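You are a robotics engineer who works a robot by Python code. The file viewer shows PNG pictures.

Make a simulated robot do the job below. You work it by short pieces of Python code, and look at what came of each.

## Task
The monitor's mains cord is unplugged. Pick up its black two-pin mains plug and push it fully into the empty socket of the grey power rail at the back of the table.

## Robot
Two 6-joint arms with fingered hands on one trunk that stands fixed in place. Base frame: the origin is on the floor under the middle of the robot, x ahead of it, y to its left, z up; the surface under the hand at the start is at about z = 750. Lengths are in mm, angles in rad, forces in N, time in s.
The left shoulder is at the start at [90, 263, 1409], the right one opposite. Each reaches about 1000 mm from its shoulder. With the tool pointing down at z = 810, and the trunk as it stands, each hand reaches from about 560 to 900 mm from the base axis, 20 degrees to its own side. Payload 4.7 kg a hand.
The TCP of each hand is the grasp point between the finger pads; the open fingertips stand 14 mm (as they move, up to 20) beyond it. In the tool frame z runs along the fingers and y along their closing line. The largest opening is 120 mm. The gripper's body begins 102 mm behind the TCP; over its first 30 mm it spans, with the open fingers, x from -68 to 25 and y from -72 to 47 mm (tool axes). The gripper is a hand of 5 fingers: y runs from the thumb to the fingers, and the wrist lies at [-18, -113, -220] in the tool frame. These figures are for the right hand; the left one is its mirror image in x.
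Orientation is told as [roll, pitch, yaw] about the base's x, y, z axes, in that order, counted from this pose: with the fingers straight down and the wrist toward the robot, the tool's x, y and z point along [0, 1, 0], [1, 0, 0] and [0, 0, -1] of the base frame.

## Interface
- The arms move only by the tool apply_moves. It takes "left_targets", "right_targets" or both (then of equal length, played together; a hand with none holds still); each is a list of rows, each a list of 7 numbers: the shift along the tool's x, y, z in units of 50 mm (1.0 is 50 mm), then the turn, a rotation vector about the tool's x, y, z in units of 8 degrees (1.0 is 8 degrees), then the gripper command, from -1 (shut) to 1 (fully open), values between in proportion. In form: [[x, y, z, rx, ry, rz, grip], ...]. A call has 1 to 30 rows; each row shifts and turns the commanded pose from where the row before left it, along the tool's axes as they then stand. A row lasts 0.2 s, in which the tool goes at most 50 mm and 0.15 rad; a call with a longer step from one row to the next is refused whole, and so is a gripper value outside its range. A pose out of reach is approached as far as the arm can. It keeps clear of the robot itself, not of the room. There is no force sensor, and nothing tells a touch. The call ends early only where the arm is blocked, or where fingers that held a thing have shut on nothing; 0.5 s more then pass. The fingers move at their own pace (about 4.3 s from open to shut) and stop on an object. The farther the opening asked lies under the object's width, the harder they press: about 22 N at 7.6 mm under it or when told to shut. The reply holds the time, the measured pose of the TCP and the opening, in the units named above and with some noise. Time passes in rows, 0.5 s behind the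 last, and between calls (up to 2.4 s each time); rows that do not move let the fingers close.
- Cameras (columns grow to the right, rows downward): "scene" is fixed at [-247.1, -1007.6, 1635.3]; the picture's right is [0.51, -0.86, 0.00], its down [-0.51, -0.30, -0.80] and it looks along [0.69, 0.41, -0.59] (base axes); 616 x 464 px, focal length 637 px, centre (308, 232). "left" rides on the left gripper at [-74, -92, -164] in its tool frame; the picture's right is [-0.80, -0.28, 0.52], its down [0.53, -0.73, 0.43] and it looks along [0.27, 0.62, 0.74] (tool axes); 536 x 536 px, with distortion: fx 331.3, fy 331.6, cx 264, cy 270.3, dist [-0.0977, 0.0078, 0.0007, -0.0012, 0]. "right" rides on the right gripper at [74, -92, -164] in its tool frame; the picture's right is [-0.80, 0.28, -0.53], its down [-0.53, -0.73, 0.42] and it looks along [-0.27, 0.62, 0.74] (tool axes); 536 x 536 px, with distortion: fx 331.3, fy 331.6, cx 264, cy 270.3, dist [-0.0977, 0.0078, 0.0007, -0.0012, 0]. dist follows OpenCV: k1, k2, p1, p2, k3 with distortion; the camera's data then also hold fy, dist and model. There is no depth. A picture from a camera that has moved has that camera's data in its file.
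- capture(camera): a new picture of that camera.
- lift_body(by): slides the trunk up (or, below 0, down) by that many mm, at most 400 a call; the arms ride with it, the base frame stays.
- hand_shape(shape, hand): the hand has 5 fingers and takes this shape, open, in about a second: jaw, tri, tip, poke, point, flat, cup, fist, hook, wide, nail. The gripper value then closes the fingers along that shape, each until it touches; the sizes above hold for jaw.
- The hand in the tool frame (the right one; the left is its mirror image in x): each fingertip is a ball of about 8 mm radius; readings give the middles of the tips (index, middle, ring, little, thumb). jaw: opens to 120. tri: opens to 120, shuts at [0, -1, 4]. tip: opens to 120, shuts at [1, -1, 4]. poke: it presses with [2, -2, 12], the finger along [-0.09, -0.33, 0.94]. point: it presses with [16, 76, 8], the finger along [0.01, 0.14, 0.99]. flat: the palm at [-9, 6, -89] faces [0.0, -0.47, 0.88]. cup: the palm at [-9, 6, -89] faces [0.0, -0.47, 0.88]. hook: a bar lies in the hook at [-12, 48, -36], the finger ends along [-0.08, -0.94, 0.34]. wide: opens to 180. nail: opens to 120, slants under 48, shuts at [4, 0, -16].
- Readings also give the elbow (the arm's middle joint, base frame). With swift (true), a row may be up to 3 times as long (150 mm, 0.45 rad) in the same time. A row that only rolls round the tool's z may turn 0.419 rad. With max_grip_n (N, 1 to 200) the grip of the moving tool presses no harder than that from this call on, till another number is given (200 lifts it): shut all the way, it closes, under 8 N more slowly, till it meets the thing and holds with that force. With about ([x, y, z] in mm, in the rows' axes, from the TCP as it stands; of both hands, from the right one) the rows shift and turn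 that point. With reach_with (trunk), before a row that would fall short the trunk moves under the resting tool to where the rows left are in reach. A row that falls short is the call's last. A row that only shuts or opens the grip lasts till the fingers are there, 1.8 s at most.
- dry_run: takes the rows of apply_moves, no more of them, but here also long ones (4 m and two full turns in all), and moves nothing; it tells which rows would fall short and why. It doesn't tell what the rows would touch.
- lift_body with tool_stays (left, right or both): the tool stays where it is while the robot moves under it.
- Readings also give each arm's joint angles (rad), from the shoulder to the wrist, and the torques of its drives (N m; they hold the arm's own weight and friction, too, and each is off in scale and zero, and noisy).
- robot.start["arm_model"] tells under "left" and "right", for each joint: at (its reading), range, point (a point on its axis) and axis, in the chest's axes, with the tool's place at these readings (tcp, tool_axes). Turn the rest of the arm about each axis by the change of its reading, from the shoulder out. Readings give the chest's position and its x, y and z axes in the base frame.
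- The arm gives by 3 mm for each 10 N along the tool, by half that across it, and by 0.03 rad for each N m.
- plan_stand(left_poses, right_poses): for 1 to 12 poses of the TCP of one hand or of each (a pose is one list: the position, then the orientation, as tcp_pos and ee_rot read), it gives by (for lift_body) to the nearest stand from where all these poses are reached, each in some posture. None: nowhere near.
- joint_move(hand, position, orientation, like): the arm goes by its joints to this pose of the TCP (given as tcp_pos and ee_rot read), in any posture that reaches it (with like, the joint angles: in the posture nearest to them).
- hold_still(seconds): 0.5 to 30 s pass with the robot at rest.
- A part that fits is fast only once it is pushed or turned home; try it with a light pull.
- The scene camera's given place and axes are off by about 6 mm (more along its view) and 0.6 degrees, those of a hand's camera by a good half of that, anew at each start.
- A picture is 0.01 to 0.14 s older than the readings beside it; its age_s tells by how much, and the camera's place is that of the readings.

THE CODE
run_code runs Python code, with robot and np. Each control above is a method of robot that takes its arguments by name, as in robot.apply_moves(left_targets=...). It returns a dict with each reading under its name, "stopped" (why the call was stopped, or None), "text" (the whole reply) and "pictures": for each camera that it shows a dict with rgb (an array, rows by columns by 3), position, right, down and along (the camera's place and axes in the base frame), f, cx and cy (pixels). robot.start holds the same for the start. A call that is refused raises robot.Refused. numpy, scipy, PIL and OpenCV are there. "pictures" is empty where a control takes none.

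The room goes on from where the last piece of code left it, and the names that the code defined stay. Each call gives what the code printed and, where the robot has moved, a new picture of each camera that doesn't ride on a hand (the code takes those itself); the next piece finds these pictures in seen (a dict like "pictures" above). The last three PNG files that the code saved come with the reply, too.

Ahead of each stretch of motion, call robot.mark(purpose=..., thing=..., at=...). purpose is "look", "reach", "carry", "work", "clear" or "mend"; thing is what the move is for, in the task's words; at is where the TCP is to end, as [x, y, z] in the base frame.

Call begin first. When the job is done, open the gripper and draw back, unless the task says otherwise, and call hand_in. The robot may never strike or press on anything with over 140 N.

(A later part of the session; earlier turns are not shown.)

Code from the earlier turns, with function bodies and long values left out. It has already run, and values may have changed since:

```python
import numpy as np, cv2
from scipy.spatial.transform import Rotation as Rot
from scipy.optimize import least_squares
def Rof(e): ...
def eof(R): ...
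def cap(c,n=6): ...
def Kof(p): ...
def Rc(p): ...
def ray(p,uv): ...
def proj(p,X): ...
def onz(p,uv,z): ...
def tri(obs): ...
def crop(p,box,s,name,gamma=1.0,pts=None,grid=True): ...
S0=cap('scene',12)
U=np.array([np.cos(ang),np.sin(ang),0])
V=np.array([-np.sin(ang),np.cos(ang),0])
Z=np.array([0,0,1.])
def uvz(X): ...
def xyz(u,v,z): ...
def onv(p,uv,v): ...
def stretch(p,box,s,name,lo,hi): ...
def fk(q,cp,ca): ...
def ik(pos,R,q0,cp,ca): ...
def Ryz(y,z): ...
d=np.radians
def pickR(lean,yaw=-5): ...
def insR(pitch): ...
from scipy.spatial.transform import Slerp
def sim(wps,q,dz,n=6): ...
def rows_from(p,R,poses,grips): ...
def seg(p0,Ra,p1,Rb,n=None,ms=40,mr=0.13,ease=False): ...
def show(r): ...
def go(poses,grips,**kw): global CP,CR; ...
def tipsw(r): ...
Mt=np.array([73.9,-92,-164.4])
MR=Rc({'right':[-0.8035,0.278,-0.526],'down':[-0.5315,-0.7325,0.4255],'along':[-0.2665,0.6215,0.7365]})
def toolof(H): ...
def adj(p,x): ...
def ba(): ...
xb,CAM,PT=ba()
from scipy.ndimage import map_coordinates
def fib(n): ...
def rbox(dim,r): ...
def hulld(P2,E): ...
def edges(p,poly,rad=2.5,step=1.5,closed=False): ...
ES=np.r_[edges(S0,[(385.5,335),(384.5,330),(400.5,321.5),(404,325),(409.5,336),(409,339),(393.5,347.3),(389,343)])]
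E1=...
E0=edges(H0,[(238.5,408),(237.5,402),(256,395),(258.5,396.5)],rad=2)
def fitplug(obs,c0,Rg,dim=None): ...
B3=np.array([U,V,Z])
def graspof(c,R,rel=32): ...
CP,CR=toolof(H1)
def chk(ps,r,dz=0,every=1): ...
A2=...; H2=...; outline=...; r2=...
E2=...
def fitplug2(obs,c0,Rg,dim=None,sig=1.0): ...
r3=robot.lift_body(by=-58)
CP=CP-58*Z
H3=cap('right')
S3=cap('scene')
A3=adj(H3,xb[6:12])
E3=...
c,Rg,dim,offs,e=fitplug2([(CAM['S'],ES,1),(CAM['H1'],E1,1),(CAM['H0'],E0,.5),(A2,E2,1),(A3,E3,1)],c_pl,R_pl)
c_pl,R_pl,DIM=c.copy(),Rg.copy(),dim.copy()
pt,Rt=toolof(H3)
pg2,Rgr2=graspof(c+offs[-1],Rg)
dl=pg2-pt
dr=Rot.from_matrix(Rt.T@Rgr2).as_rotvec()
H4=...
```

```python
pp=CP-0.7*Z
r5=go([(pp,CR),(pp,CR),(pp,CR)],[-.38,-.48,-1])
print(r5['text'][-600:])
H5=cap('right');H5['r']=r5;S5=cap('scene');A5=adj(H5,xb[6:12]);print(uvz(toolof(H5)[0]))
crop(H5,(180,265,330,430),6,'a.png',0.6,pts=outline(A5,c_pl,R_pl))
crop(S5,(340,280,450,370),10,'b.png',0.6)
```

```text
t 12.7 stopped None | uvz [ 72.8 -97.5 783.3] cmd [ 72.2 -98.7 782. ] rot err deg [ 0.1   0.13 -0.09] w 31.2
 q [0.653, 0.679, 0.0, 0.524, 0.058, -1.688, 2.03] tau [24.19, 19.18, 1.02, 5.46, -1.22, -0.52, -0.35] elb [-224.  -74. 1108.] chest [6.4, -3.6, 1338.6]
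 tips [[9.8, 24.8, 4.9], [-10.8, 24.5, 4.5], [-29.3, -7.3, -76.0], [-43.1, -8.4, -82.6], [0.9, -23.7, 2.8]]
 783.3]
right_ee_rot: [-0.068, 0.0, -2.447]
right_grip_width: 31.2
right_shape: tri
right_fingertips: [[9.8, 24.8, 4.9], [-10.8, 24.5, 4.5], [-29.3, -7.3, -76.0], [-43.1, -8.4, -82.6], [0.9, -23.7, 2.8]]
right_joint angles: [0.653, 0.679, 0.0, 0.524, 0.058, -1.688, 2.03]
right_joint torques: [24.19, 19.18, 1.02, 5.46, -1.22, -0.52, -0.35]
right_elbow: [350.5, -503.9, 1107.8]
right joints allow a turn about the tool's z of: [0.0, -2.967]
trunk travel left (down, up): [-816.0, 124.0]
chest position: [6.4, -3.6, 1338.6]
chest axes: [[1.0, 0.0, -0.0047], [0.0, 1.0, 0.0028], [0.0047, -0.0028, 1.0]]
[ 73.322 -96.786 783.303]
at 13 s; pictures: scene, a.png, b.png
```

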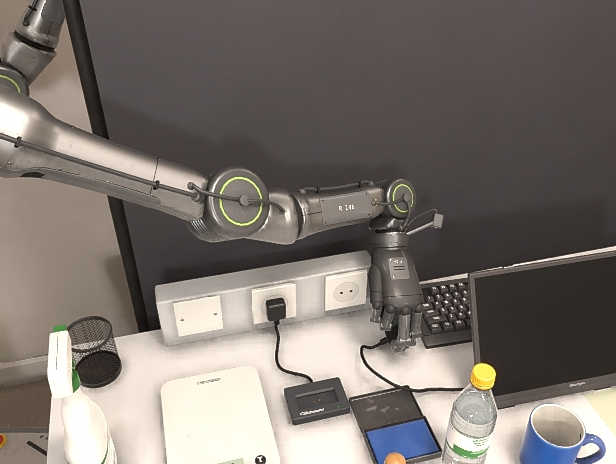

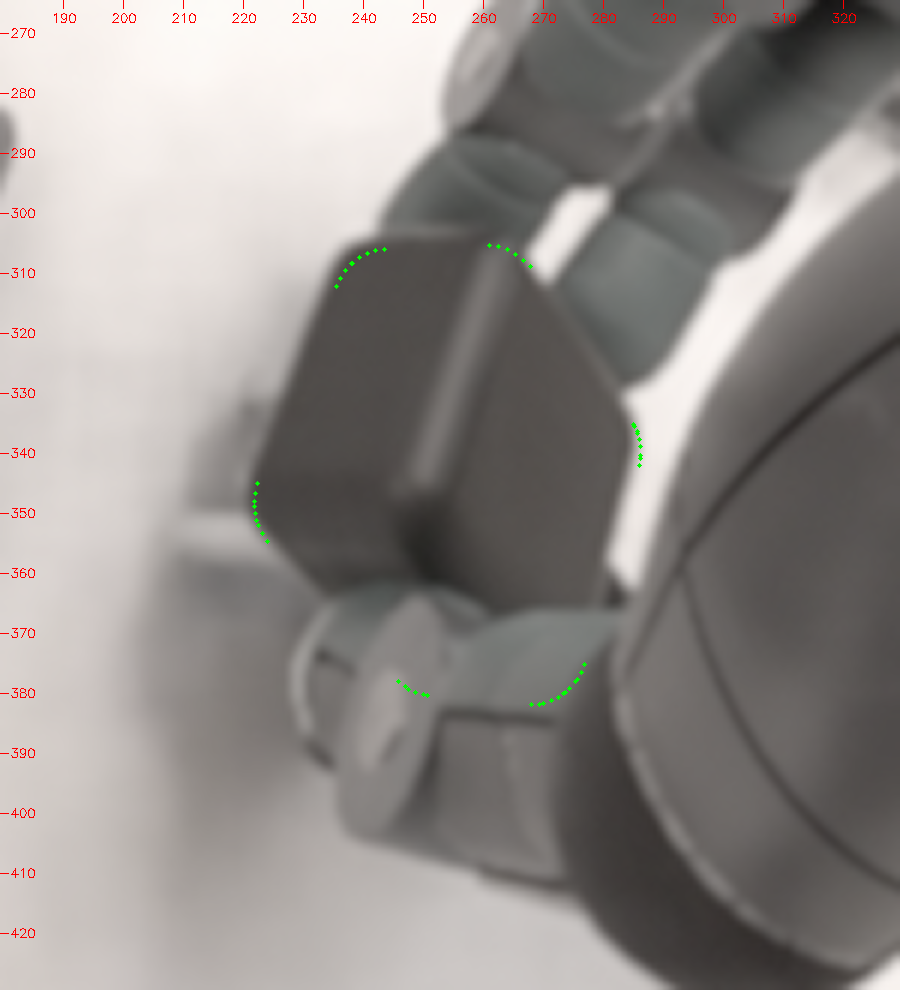

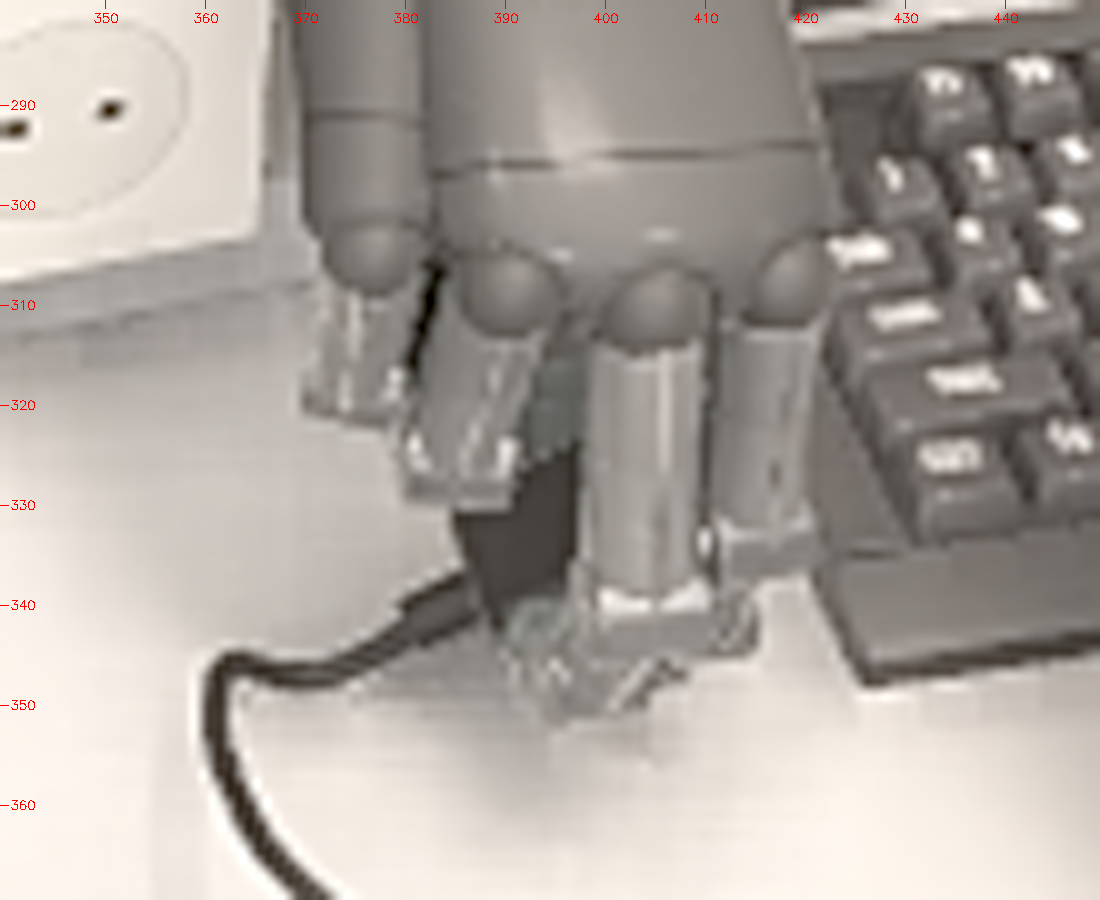

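```python
print('bottle cap',uvz(tri([(CAM['S'],(483,372)),(A2,(379,42))])[0]))
def carry(P0,Ra,P1,Rb,n=20,bow=0):
    sl=Slerp([0,1],Rot.from_matrix([Ra,Rb]));out=[]
    for t in np.linspace(0,1,n+1)[1:]:
        s=min(1,0.5*t+0.5*(3*t*t-2*t**3))
        out.append((P0+(P1-P0)*s+bow*np.sin(np.pi*s)*Z,sl(s).as_matrix()))
    return out
for lift in (60,85,110):
    print('lift',lift)
    chk(carry(CP+lift*Z,CR,xyz(3,-65,826),insR(32))+[(xyz(3,-16,821),insR(32))],r5,dz=lift,every=2)
```

```text
bottle cap [  80.599 -360.468  966.207]
lift 60
0 [ 70. -98. 842.] [ 0.61  0.68  0.    0.6   0.07 -1.68  2.01] 0.0 elb [-230.  -85. 1157.] wr [  69.   11. 1065.]
2 [ 65. -95. 840.] [ 0.46  0.7   0.    0.89  0.14 -1.69  2.  ] 0.0 elb [-257. -135. 1126.] wr [  37.   -2. 1069.]
4 [ 58. -92. 839.] [ 0.31  0.72  0.    1.13  0.2  -1.62  1.98] 0.0 elb [-285. -184. 1107.] wr [  -2.  -24. 1070.]
6 [ 50. -88. 837.] [ 0.18  0.75  0.    1.31  0.26 -1.46  1.95] 0.0 elb [-314. -233. 1098.] wr [ -42.  -54. 1065.]
8 [ 42. -84. 835.] [ 0.05  0.78  0.    1.42  0.31 -1.23  1.9 ] 0.0 elb [-343. -277. 1097.] wr [ -77.  -91. 1053.]
10 [ 33. -80. 833.] [-0.06  0.8   0.    1.45  0.37 -0.94  1.82] 0.0 elb [-368. -313. 1101.] wr [-103. -132. 1034.]
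12 [ 25. -76. 831.] [-0.13  0.81  0.    1.42  0.49 -0.63  1.65] 0.0 elb [-387. -335. 1104.] wr [-119. -172. 1009.]
14 [ 17. -72. 829.] [-0.16  0.81  0.    1.33  0.84 -0.36  1.22] 0.0 elb [-396. -343. 1105.] wr [-124. -208.  982.]
16 [ 10. -69. 828.] [-0.15  0.8   0.    1.2   1.74 -0.27  0.24] 0.0 elb [-396. -339. 1101.] wr [-121. -236.  956.]
18 [  5. -66. 826.] [-0.12  0.79  0.    1.07  2.33 -0.41 -0.42] 0.0 elb [-390. -328. 1097.] wr [-114. -255.  936.]
20 [  3. -16. 821.] [-0.06  0.73  0.    1.05  2.29 -0.42 -0.45] 0.0 elb [-385. -298. 1079.] wr [-110. -212.  923.]
lift 85
0 [ 70. -98. 866.] [ 0.61  0.68  0.    0.59  0.07 -1.67  2.01] 0.0 elb [-230.  -85. 1182.] wr [  69.   11. 1089.]
2 [ 65. -95. 863.] [ 0.46  0.7   0.    0.88  0.13 -1.68  2.  ] 0.0 elb [-257. -134. 1151.] wr [  37.   -2. 1091.]
4 [ 58. -92. 859.] [ 0.32  0.72  0.    1.11  0.19 -1.6   1.98] 0.0 elb [-286. -182. 1131.] wr [  -2.  -24. 1090.]
6 [ 50. -88. 854.] [ 0.18  0.74  0.    1.28  0.25 -1.44  1.95] 0.0 elb [-316. -229. 1120.] wr [ -42.  -54. 1082.]
8 [ 42. -84. 849.] [ 0.05  0.76  0.    1.39  0.3  -1.2   1.89] 0.0 elb [-345. -273. 1117.] wr [ -77.  -91. 1067.]
10 [ 33. -80. 844.] [-0.05  0.78  0.    1.42  0.36 -0.91  1.8 ] 0.0 elb [-371. -306. 1119.] wr [-103. -132. 1045.]
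12 [ 25. -76. 839.] [-0.12  0.78  0.    1.37  0.49 -0.6   1.61] 0.0 elb [-389. -326. 1121.] wr [-119. -172. 1017.]
14 [ 17. -72. 834.] [-0.14  0.78  0.    1.26  0.9  -0.33  1.12] 0.0 elb [-397. -331. 1119.] wr [-124. -208.  987.]
16 [ 10. -69. 830.] [-0.12  0.77  0.    1.12  1.9  -0.29  0.04] 0.0 elb [-395. -324. 1115.] wr [-121. -236.  959.]
18 [  5. -66. 827.] [-0.08  0.75  0.    0.96  2.4  -0.46 -0.54] 0.0 elb [-386. -309. 1111.] wr [-114. -255.  936.]
20 [  3. -16. 821.] [-0.02  0.7   0.    0.94  2.38 -0.47 -0.59] 0.0 elb [-381. -278. 1096.] wr [-110. -212.  923.]
lift 110
0 [ 70. -98. 890.] [ 0.61  0.68  0.    0.59  0.07 -1.67  2.01] 0.0 elb [-230.  -84. 1207.] wr [  69.   11. 1114.]
2 [ 65. -95. 885.] [ 0.46  0.69  0.    0.87  0.13 -1.68  2.  ] 0.0 elb [-258. -133. 1175.] wr [  37.   -2. 1114.]
4 [ 58. -92. 879.] [ 0.32  0.71  0.    1.1   0.19 -1.59  1.98] 0.0 elb [-287. -180. 1154.] wr [  -2.  -24. 1110.]
6 [ 50. -88. 871.] [ 0.18  0.73  0.    1.26  0.24 -1.42  1.94] 0.0 elb [-317. -226. 1143.] wr [ -42.  -54. 1099.]
8 [ 42. -84. 863.] [ 0.06  0.75  0.    1.36  0.28 -1.18  1.89] 0.0 elb [-347. -268. 1138.] wr [ -77.  -91. 1081.]
10 [ 33. -80. 855.] [-0.04  0.76  0.    1.37  0.34 -0.88  1.79] 0.0 elb [-373. -299. 1138.] wr [-103. -132. 1056.]
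12 [ 25. -76. 847.] [-0.1   0.76  0.    1.32  0.49 -0.56  1.58] 0.0 elb [-391. -316. 1138.] wr [-119. -172. 1025.]
14 [ 17. -72. 839.] [-0.12  0.75  0.    1.19  1.   -0.3   0.98] 0.0 elb [-397. -318. 1135.] wr [-124. -208.  992.]
16 [ 10. -69. 833.] [-0.09  0.73  0.    1.02  2.05 -0.31 -0.16] 0.0 elb [-393. -307. 1130.] wr [-121. -236.  962.]
18 [  5. -66. 828.] [-0.03  0.72  0.    0.83  2.47 -0.52 -0.67] 0.0 elb [-379. -287. 1127.] wr [-114. -255.  937.]
20 [  3. -16. 821.] [ 0.03  0.66  0.    0.8   2.46 -0.53 -0.72] 0.0 elb [-373. -256. 1114.] wr [-110. -212.  923.]
at 13 s; pictures: none, as the robot has not moved
```

```python
robot.mark(purpose='carry',thing='black two-pin mains plug',at=[float(x) for x in xyz(3,-62,822)])
r6=robot.lift_body(by=95); CP=CP+95*Z; show(r6)
H6=cap('right');H6['r']=r6;S6=cap('scene');A6=adj(H6,xb[6:12]);print(uvz(toolof(H6)[0]))
p5,R5=toolof(H5);p6,R6=toolof(H6)
ct=R5.T@(c_pl-p5);Rpt=R5.T@R_pl
crop(H6,(180,265,330,430),6,'a.png',0.6,pts=outline(A6,p6+R6@ct,R6@Rpt))
crop(S6,(330,240,460,370),8,'b.png',0.6)
crop(H6,(0,0,536,536),2,'c.png',0.8)
```

```text
t 14.6 stopped None | uvz [ 73.3 -96.  877.1] cmd [ 72.2 -98.7 877. ] rot err deg [ 0.28 -0.04 -0.05] w 31.7
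 q [0.658, 0.679, 0.0, 0.513, 0.056, -1.684, 2.026] tau [24.57, 19.59, 0.98, 5.63, -1.28, -0.67, -0.3] elb [-226.  -73. 1204.] chest [6.8, -4.6, 1434.6]
 tips [[9.8, 24.8, 4.9], [-10.8, 24.5, 4.5], [-31.0, -5.1, -77.6], [-43.7, -7.5, -83.4], [0.9, -23.7, 2.8]]
[ 73.585 -95.289 876.744]
at 15 s; pictures: scene, a.png, b.png, c.png
```

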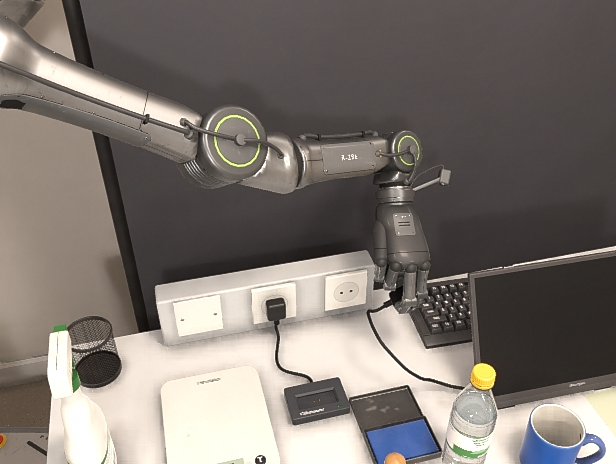

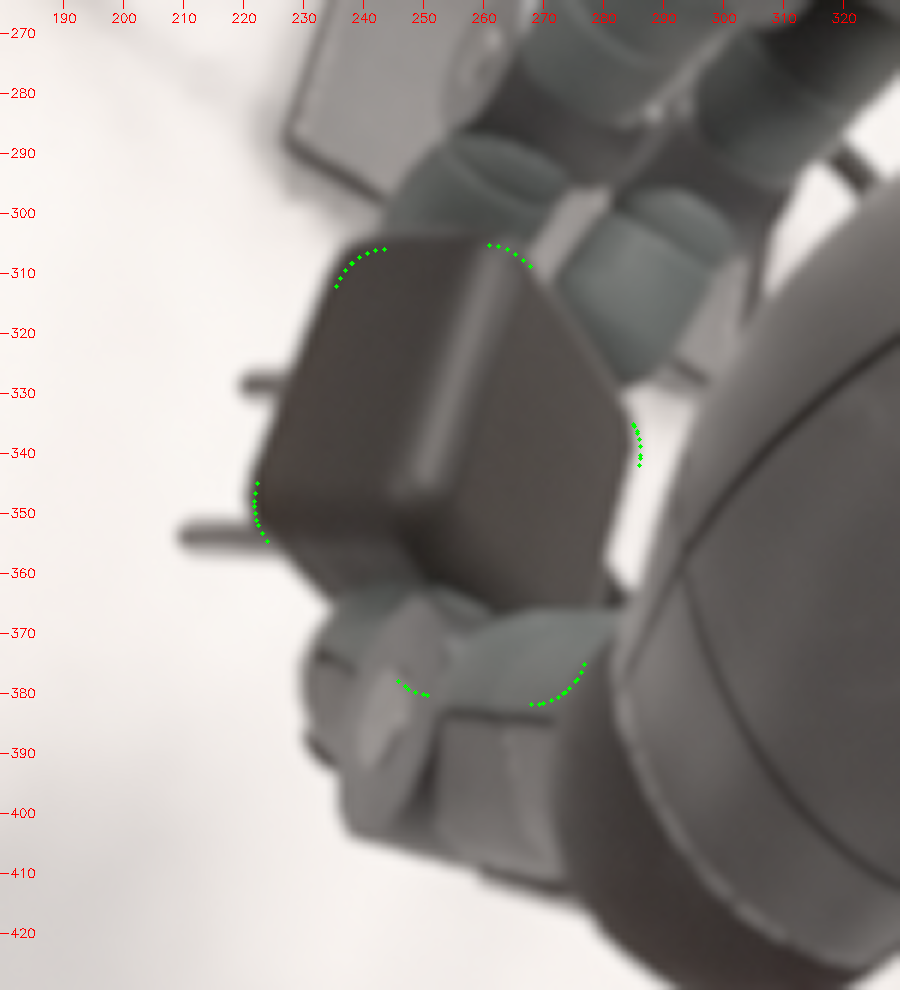

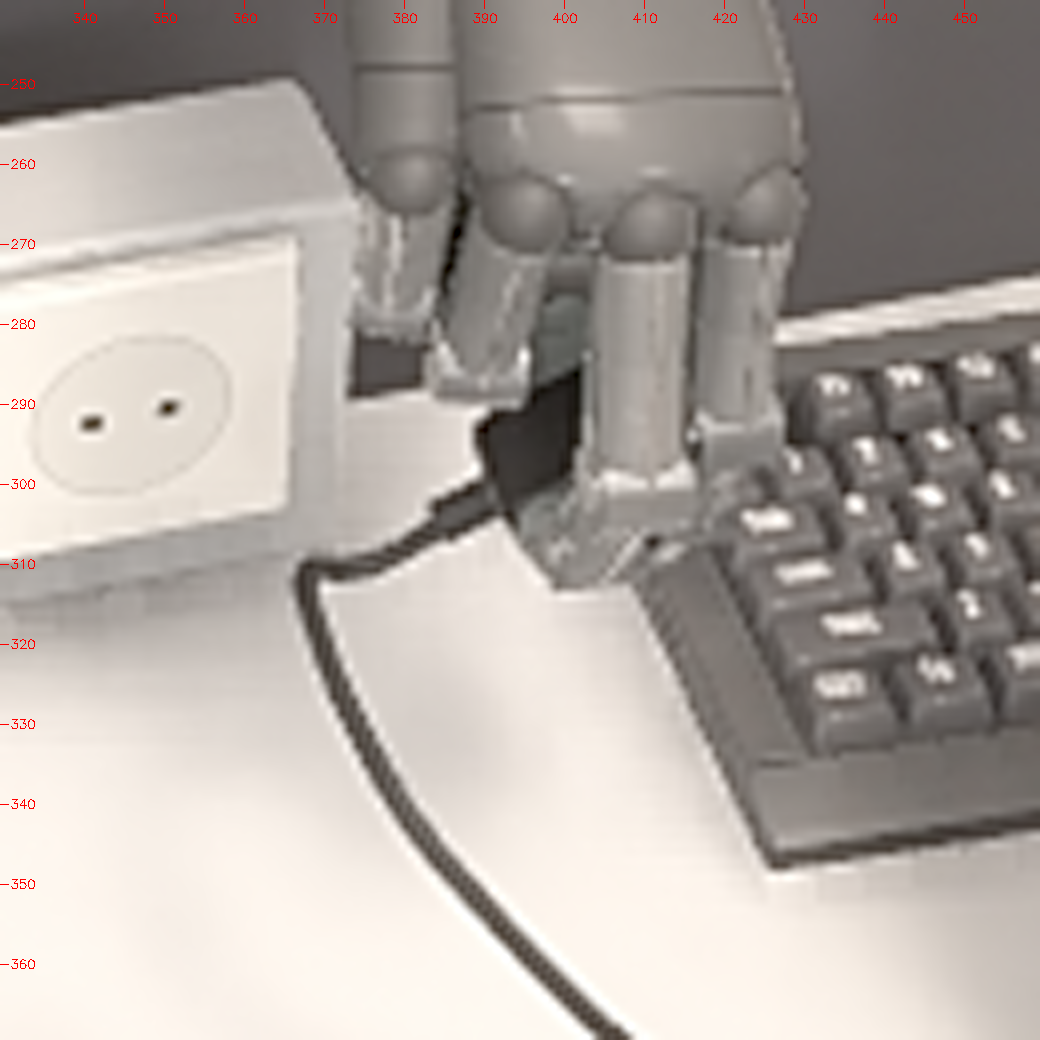

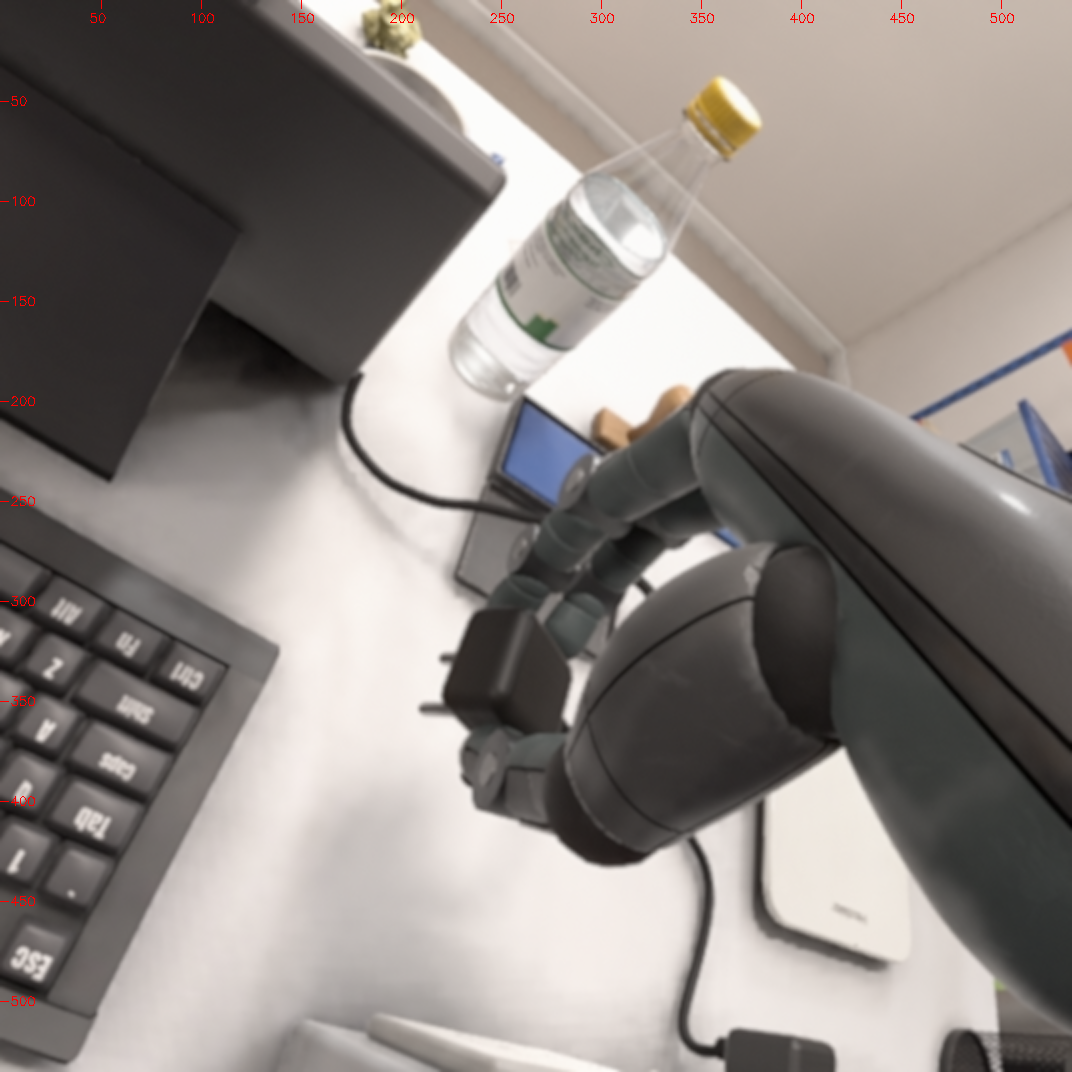

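```python
def toolcam(H):
    q=dict(H);q['position']=Mt.copy();q['right'],q['down'],q['along']=MR.T;return adj(q,xb[6:12])
TC=toolcam(H6)
def handedges(H):
    return np.r_[edges(H,[(233,364),(228,359)],rad=2),edges(H,[(220.6,349),(221,344),(224.3,334)],rad=2),edges(H,[(228,324),(234.5,308),(237,305),(241,304)],rad=2),edges(H,[(246,304),(262,303.7)],rad=2),
      edges(H,[(268,306.5),(271,310)],rad=2),edges(H,[(274,316),(281,327)],rad=2),edges(H,[(283.5,332),(285.3,337),(284.5,343),(281,356)],rad=2)]
E6=handedges(H6)
def fithand(E,c0,Rp0,sr=2.):
    def f(x):
        R=Rp0@Rot.from_rotvec(x[3:]).as_matrix()
        return np.r_[hulld(proj(TC,rbox(DIM[:3],DIM[3])@R.T+x[:3]),E)/.6,(x[:3]-c0)/2,x[3:]/d(sr)]
    s=least_squares(f,np.r_[c0,0,0,0],loss='soft_l1',x_scale='jac');print('dc',s.x[:3]-c0,'drot',np.degrees(s.x[3:]),'rms',np.sqrt(np.mean(s.fun**2)))
    return s.x[:3],Rp0@Rot.from_rotvec(s.x[3:]).as_matrix()
ct6,Rpt6=fithand(E6,ct,Rpt);print(ct6,'\n',Rpt6.T,'\n',Rpt.T)
pins=np.array([[0,s,p] for s in(-9.5,9.5) for p in (18,22,26,28.5,30.5)])
crop(H6,(200,295,295,375),12,'a.png',0.6,pts=np.r_[outline(TC,ct6,Rpt6),proj(TC,pins@Rpt6.T+ct6)])
E4=np.r_[edges(H4,[(222,355),(219.7,349),(222,341)],rad=2),edges(H4,[(228,326),(234,311),(238,307.5),(247,306.7)],rad=2),edges(H4,[(264,307.5),(269,314)],rad=2),edges(H4,[(276,325),(283,336),(284,342),(279,360)],rad=2)]
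p4,R4=toolof(H4);_=fithand(E4,R4.T@(c_pl-p4),R4.T@R_pl)
```

```text
dc [ 1.73  -0.298 -1.539] drot [ 1.377 -0.867  0.213] rms 0.537478116554277
[ 1.715 -0.491  3.726] 
 [[ 0.857  0.006 -0.516]
 [ 0.01   1.     0.028]
 [ 0.516 -0.029  0.856]] 
 [[ 0.849  0.003 -0.529]
 [ 0.     1.     0.005]
 [ 0.529 -0.005  0.849]]
dc [ 0.461 -1.211 -1.687] drot [ 0.495  0.208 -0.499] rms 0.27730317095631074
at 15 s; pictures: a.png
```

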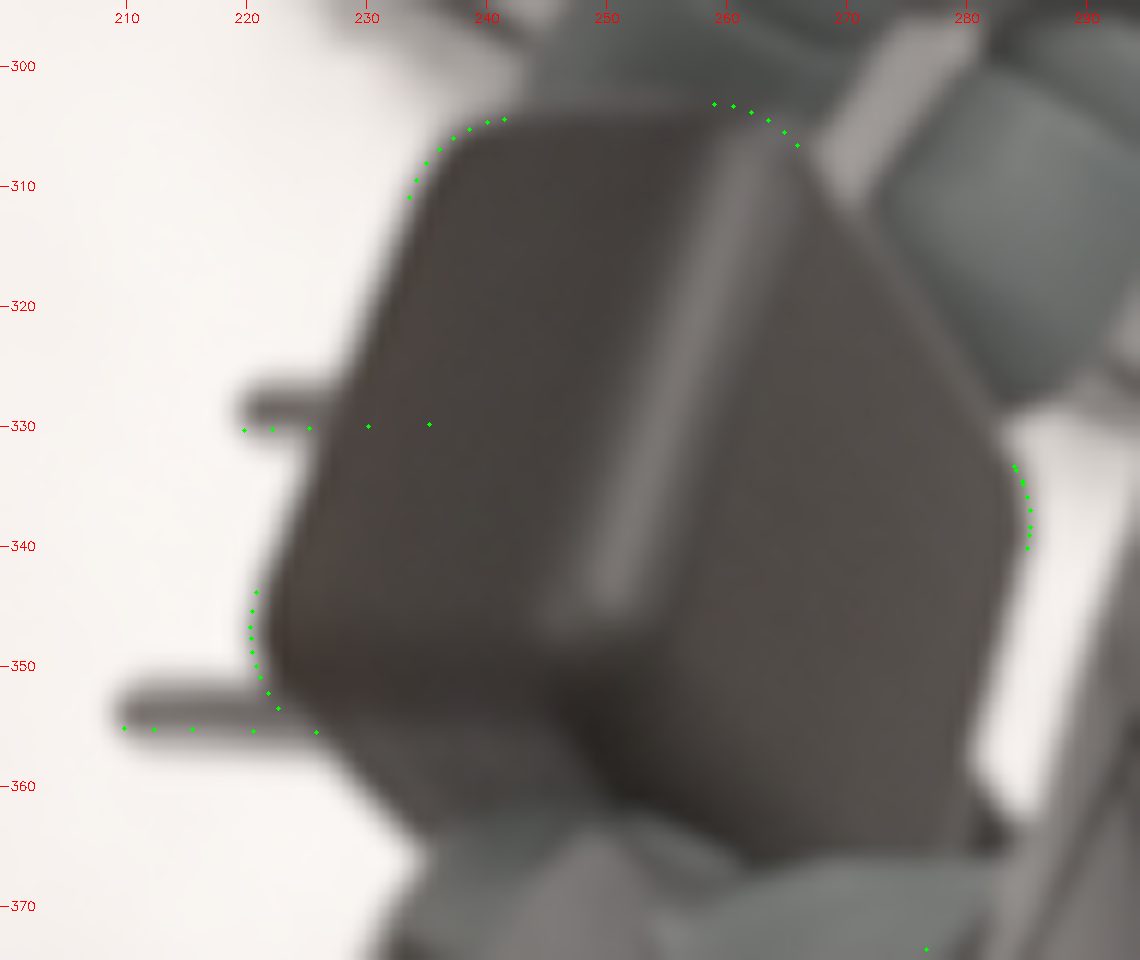

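```python
Ri=Rot.from_rotvec([0,0,d(-0.8)]).as_matrix()@insR(31.8)
off=p6-CP; print(B3@off)
tgt=xyz(2.5,-60,821)-np.array([0.7,1.0,0.5])
def carry2(P0,Ra,P1,Rb,r,n=26):
    sl=Slerp([0,1],Rot.from_matrix([Ra,Rb]));ss=np.linspace(0,1,61);q=r['right_joint angles'];qs=[]
    for s in ss:
        q,e=ik(P0+(P1-P0)*s,sl(s).as_matrix(),q,np.array(r['chest position']),r['chest axes']);qs.append(q)
    tot=Rot.from_matrix(Ra.T@Rb).magnitude()
    L=np.r_[0,np.cumsum(np.hypot(tot/60/.12,np.abs(np.diff(qs,axis=0)).max(1)/.22))]
    ts=np.linspace(0,1,n+1)[1:];ts=np.clip(0.5*ts+0.5*(3*ts**2-2*ts**3),0,1)
    return [(P0+(P1-P0)*s,sl(s).as_matrix()) for s in np.interp(ts*L[-1],L,ss)]
ps=carry2(CP,CR,tgt,Ri,r6)
rows=rows_from(CP,CR,ps,[-1]*30);print(max(np.linalg.norm(x[3:6]) for x in rows)*d(8))
ok=chk(ps,r6,every=3);dr_=robot.dry_run(right_targets=rows)['text'];print(dr_)
if ok and 'every row is in reach' in dr_:
    r7=go(ps,-1);print(r7['text'][-500:])
    H7=cap('right',10);H7['r']=r7;S7=cap('scene',10);A7=adj(H7,xb[6:12]);print(uvz(toolof(H7)[0]))
    crop(H7,(0,0,536,536),2,'a.png',0.8)
    crop(H7,(110,250,310,430),6,'b.png',0.8,pts=outline(TC,ct6,Rpt6))
    crop(S7,(280,240,420,380),8,'c.png',0.6)
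```

```text
[ 1.414  3.361 -0.257]
0.12098074579260881
0 [ 71. -98. 876.] [ 0.65  0.68  0.    0.51  0.06 -1.66  2.02] 0.0 elb [-223.  -73. 1202.] wr [  75.   13. 1098.]
3 [ 65. -95. 871.] [ 0.46  0.69  0.    0.88  0.13 -1.68  2.  ] 0.0 elb [-257. -134. 1160.] wr [  36.   -2. 1100.]
6 [ 54. -89. 862.] [ 0.24  0.72  0.    1.21  0.21 -1.51  1.97] 0.0 elb [-303. -207. 1132.] wr [ -25.  -38. 1092.]
9 [ 41. -82. 851.] [ 0.04  0.75  0.    1.38  0.28 -1.16  1.89] 0.0 elb [-350. -273. 1124.] wr [ -82.  -94. 1067.]
12 [ 27. -75. 841.] [-0.09  0.76  0.    1.37  0.4  -0.69  1.7 ] 0.0 elb [-386. -314. 1124.] wr [-116. -155. 1026.]
15 [ 17. -69. 832.] [-0.13  0.75  0.    1.24  0.86 -0.32  1.14] 0.0 elb [-399. -322. 1122.] wr [-126. -202.  985.]
18 [ 13. -67. 829.] [-0.12  0.74  0.    1.14  1.53 -0.25  0.41] 0.0 elb [-398. -318. 1119.] wr [-125. -221.  966.]
21 [  9. -65. 826.] [-0.1   0.73  0.    1.04  2.11 -0.31 -0.21] 0.0 elb [-394. -310. 1117.] wr [-122. -235.  950.]
24 [  4. -62. 822.] [-0.05  0.72  0.    0.89  2.47 -0.48 -0.64] 0.0 elb [-383. -295. 1113.] wr [-116. -251.  929.]
25 [  3. -61. 820.] [-0.03  0.72  0.    0.83  2.53 -0.56 -0.73] 0.0 elb [-378. -287. 1112.] wr [-113. -256.  921.]
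every row is in reach
right fingertips at the last pose, as now bent (base frame): [[546.0, -662.0, 828.0], [539.0, -671.0, 811.0], [461.0, -706.0, 838.0], [451.0, -714.0, 829.0], [508.0, -634.0, 820.0]]
t 21.3 stopped None | uvz [  3.6 -58.2 822.1] cmd [  2.7 -61.2 820.5] rot err deg [ 0.27  0.3  -0.1 ] w 30.7
 q [-0.045, 0.723, 0.0, 0.864, 2.52, -0.543, -0.71] tau [9.57, 20.49, 1.14, 4.85, 0.78, -0.58, -0.5] elb [-386. -293. 1114.] chest [4.9, -3.6, 1433.7]
 tips [[10.5, 25.0, 4.6], [-10.3, 24.7, 3.6], [-31.0, -5.1, -77.6], [-43.7, -7.5, -83.4], [0.9, -23.7, 2.8]]
rtips: [[10.5, 25.0, 4.6], [-10.3, 24.7, 3.6], [-31.0, -5.1, -77.6], [-43.7, -7.5, -83.4], [0.9, -23.7, 2.8]]
right_joint angles: [-0.045, 0.723, 0.0, 0.864, 2.52, -0.543, -0.71]
right_joint torques: [9.57, 20.49, 1.14, 4.85, 0.78, -0.58, -0.5]
right_elbow: [81.5, -546.9, 1114.5]
right joints allow a turn about the tool's z of: [0.0, -0.349]
trunk travel left (down, up): [-911.0, 29.0]
chest position: [4.9, -3.6, 1433.7]
chest axes: [[1.0, 0.0, -0.0035], [0.0, 1.0, 0.003], [0.0035, -0.003, 1.0]]
[  3.291 -59.698 822.481]
at 21 s; pictures: scene, a.png, b.png, c.png
```

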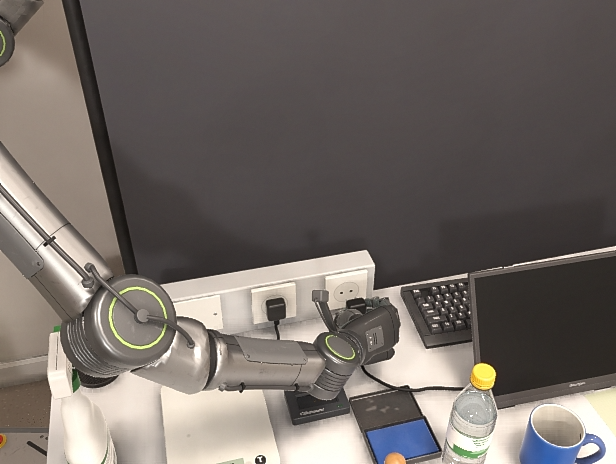

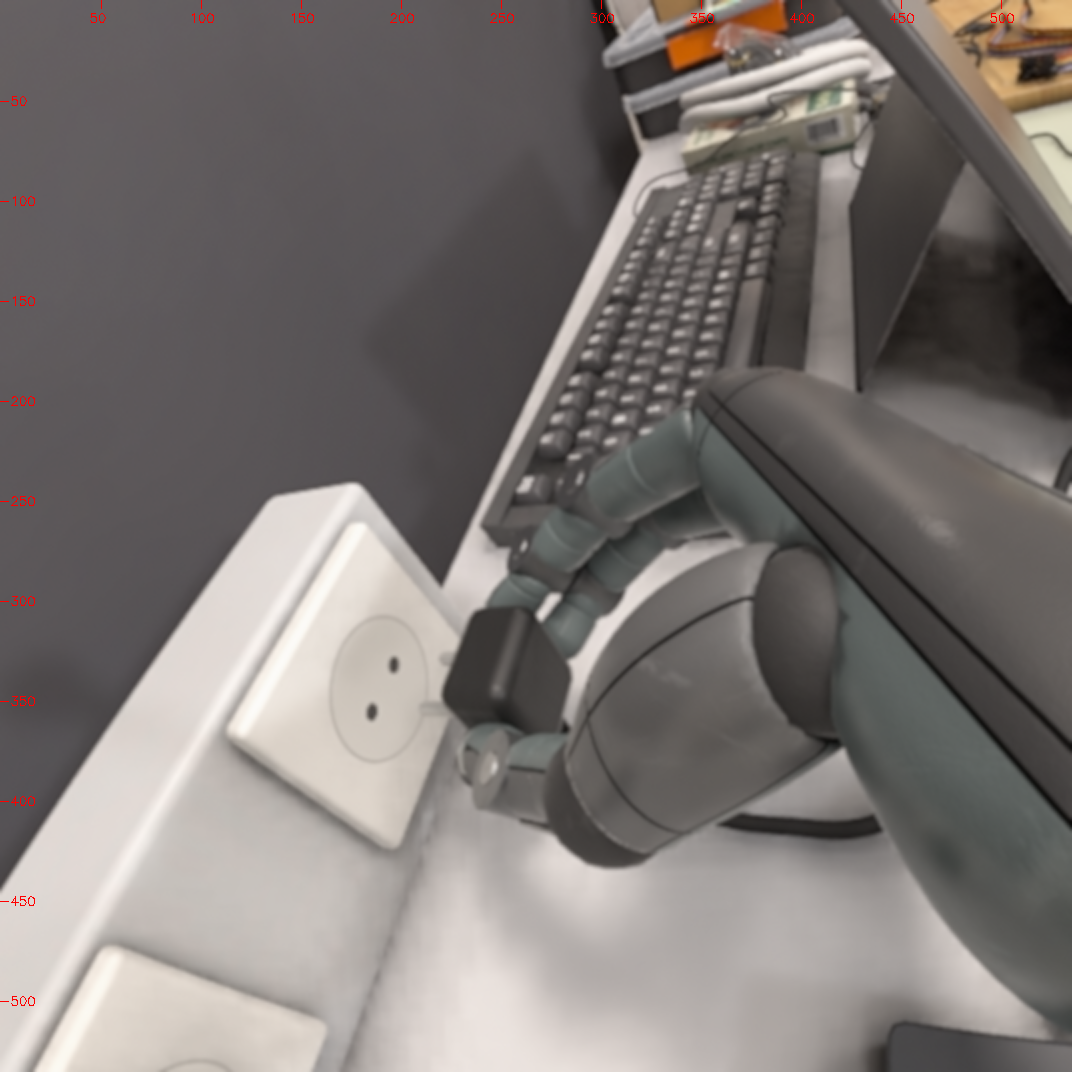

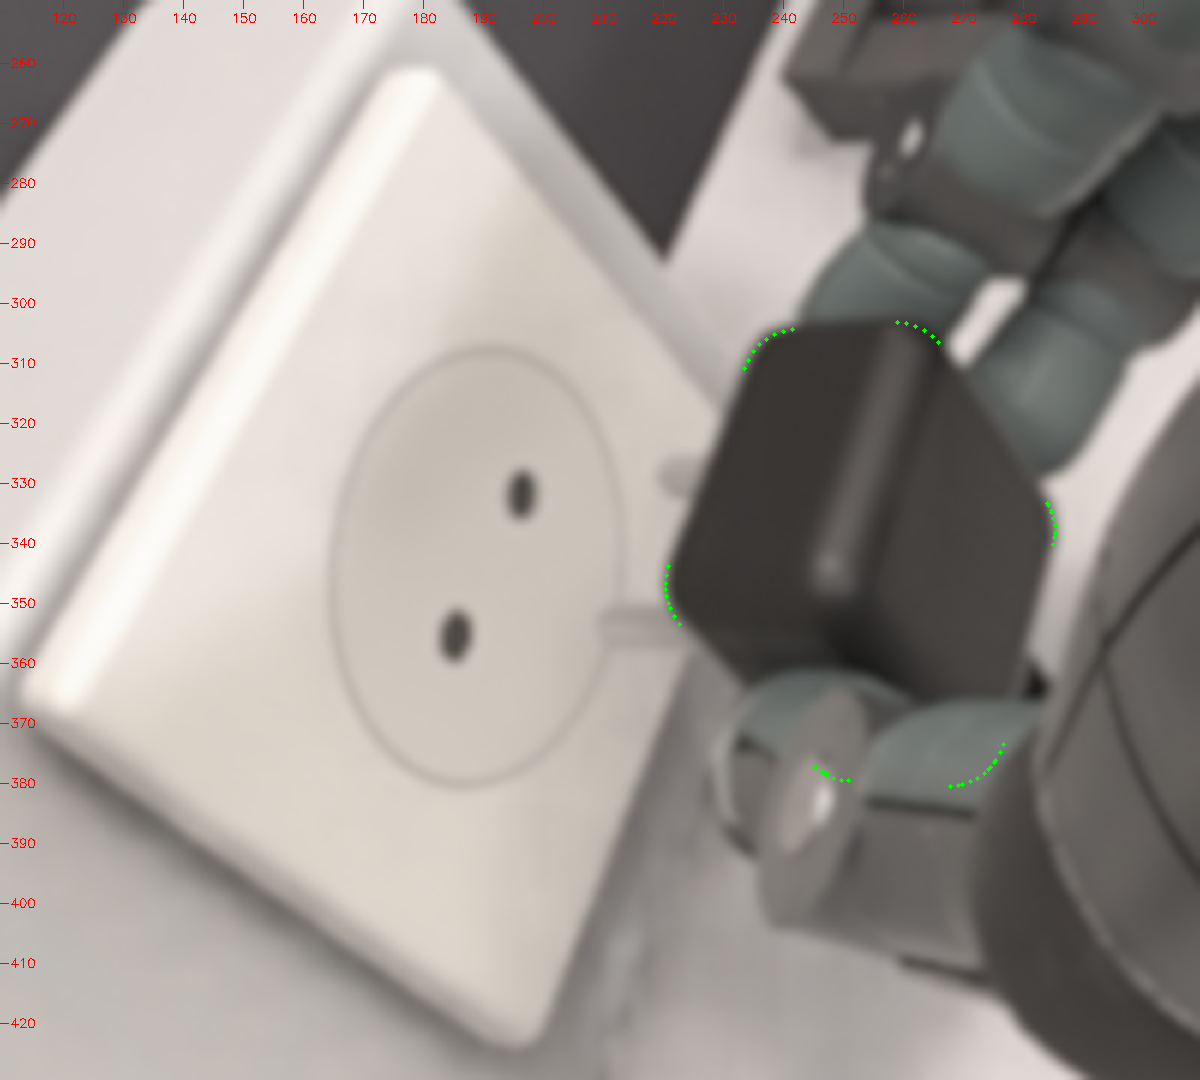

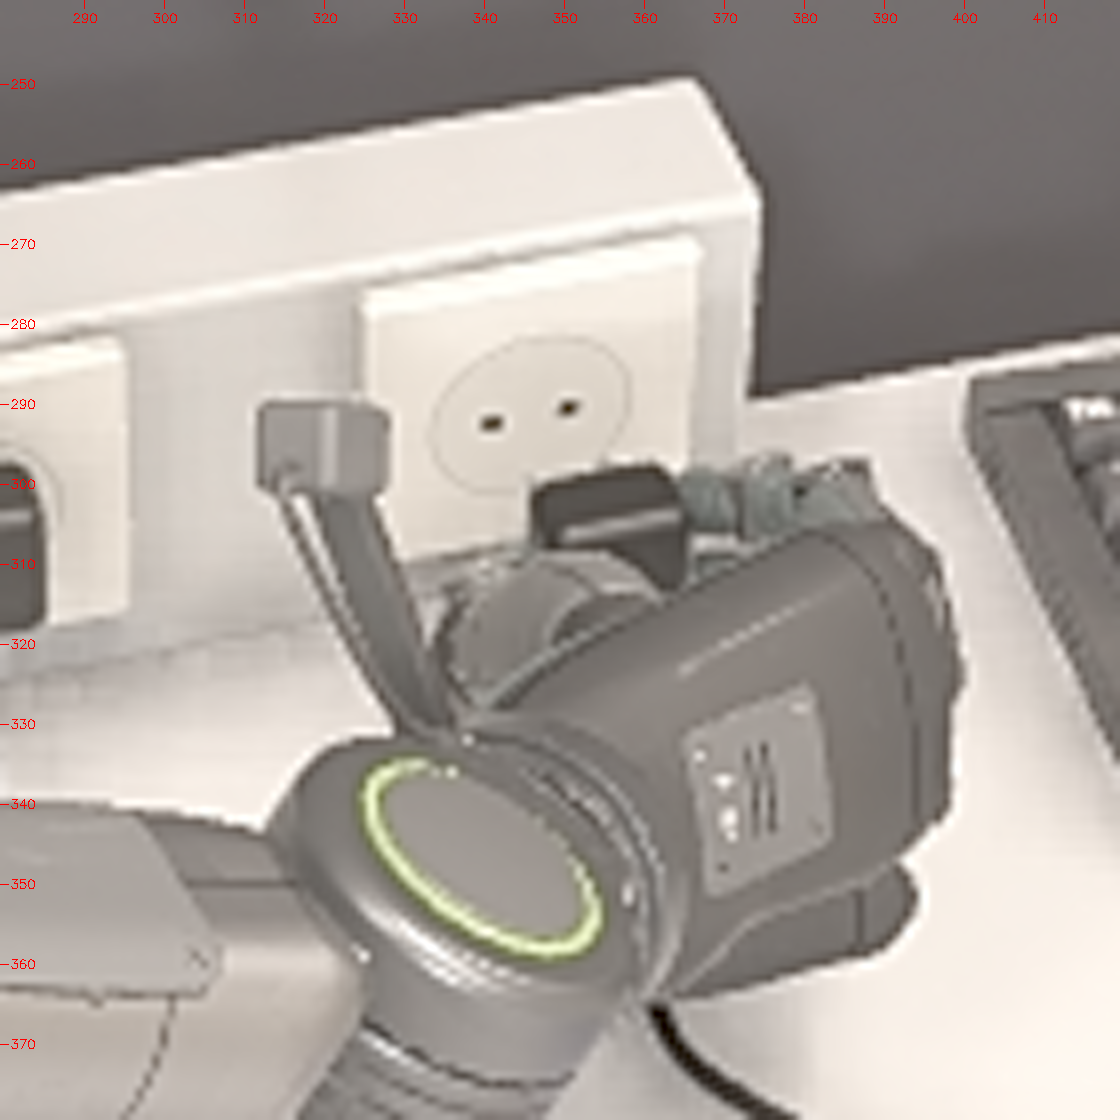

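```python
def lineyaw(p,poly,rad=3):
    E=edges(p,poly,rad=rad);D=np.array([ray(p,e) for e in E])
    for _ in range(3):
        n=np.linalg.svd(D)[2][-1];rr=np.abs(D@n);D=D[rr<=max(2.5*rr.std(),np.median(rr)*2)]
    t=np.cross(n,Z);t*=np.sign(t@U);return round(np.degrees(np.arctan2(t@V,t@U)),2),len(D),round((D@n).std()*p['f'],2)
print('S',lineyaw(CAM['S'],[(360,250),(160,285)]),'H0',lineyaw(CAM['H0'],[(230,310),(50,356),(5,367)]),'H7',lineyaw(A7,[(132,253),(109,284),(55,360),(5,437)],5),'table',lineyaw(A7,[(318,82),(272,180),(223,286)],4),lineyaw(CAM['S'],[(465,274),(376,289)]))
def blob(p,uv,r):
    g=p['rgb'].mean(2);uv=np.array(uv,float)
    for _ in range(4):
        x0,y0=np.round(uv).astype(int);ys,xs=np.mgrid[y0-r-1:y0+r+2,x0-r-1:x0+r+2];sub=g[ys,xs];rr=np.hypot(xs-uv[0],ys-uv[1])
        bg=np.median(sub[(rr>r-1)&(rr<r+1)]);w=np.clip(bg-sub-.15*(bg-sub.min()),0,None)*(rr<r)
        uv=np.array([(w*xs).sum(),(w*ys).sum()])/w.sum()
    return uv
hS=[blob(S0,q,4) for q in[(341,292.3),(350.5,290.4)]];print(hS,[blob(S7,q,4) for q in hS])
h7=[blob(H7,q,7) for q in[(185.5,355.5),(196.3,332)]];print(h7)
for a,b in zip(hS,h7): X,e=tri([(CAM['S'],a),(A7,b)]);print(uvz(X),e)
def ringpts(p,c,r0,skip=None,rad=2.5):
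    g=p['rgb'].mean(2);out=[]
    for a in np.arange(0,360,5):
        q=proj(p,c+r0*(U*np.cos(d(a))+Z*np.sin(d(a))))[0];q2=proj(p,c+r0*(U*np.cos(d(a+1))+Z*np.sin(d(a+1))))[0]
        t=(q2-q)/np.linalg.norm(q2-q);n=np.array([t[1],-t[0]]);ks=np.arange(-rad,rad+.01,.05);Q=q+ks[:,None]*n
        v=map_coordinates(g,[Q[:,1],Q[:,0]],order=3);v=v-np.linspace(v[0],v[-1],len(v));j=np.argmin(v)
        if 0<j<len(ks)-1 and not(skip and skip(Q[j])): out.append(Q[j])
    return np.array(out)
cS=np.mean([onv(CAM['S'],q,1) for q in hS],0);c7=np.mean([onv(A7,q,1) for q in h7],0)
RS=ringpts(CAM['S'],cS,24.5,rad=1.5);R7=ringpts(A7,c7,24.5,lambda q:q[0]>205 and 347<q[1]<361,rad=3.5)
for p,Rr in((CAM['S'],RS),(A7,R7)):
    W=uvz(np.array([onv(p,q,1) for q in Rr]))[:,[0,2]]
    s=least_squares(lambda x:np.hypot((W[:,0]-x[0])/x[2]+x[4]*(W[:,1]-x[1])/25,(W[:,1]-x[1])/x[3])*25-25,[3,818,25,25,0],loss='soft_l1',f_scale=.2);print(s.x,s.fun.std(),len(W))
print([uvz(onv(A7,q,1)) for q in h7],[uvz(onv(CAM['S'],q,1)) for q in hS])
p7,Rt7=toolof(H7)
crop(S7,(330,280,380,320),24,'a.png',0.6,pts=outline(CAM['S'],p7+Rt7@ct6,Rt7@Rpt6))
crop(H7,(155,295,245,390),11,'b.png',1.5,pts=np.r_[R7,h7])
print('plug',uvz(p7+Rt7@ct6),(B3@Rt7@Rpt6).T)
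```

```text
S (np.float64(-0.67), 132, np.float64(0.12)) H0 (np.float64(-0.51), 118, np.float64(0.05)) H7 (np.float64(-0.34), 99, np.float64(0.02)) table (np.float64(-0.38), 86, np.float64(0.03)) (np.float64(-0.67), 61, np.float64(0.12))
[array([341.011, 292.484]), array([350.553, 290.507])] [array([341.018, 292.486]), array([350.572, 290.511])]
[array([185.509, 355.544]), array([196.486, 331.989])]
[ -7.804  -3.603 821.015] [array([0. , 0.3]), array([-0.8, -0.4])]
[ 11.733  -2.481 820.061] [array([0.1, 0.4]), array([-1. , -0.5])]
[  3.492 817.477  24.603  24.047   0.005] 0.2854451305301136 72
[  4.513 815.567  25.383  25.101   0.004] 0.05241018753495712 67
[array([ -5.268,   1.   , 815.721]), array([ 14.256,   1.   , 815.543])] [array([ -6.326,   1.   , 817.442]), array([ 12.84 ,   1.   , 817.865])]
plug [  2.832 -55.623 821.987] [[ 0.01   0.011  1.   ]
 [ 1.     0.021 -0.01 ]
 [-0.021  1.    -0.011]]
at 21 s; pictures: a.png, b.png
```

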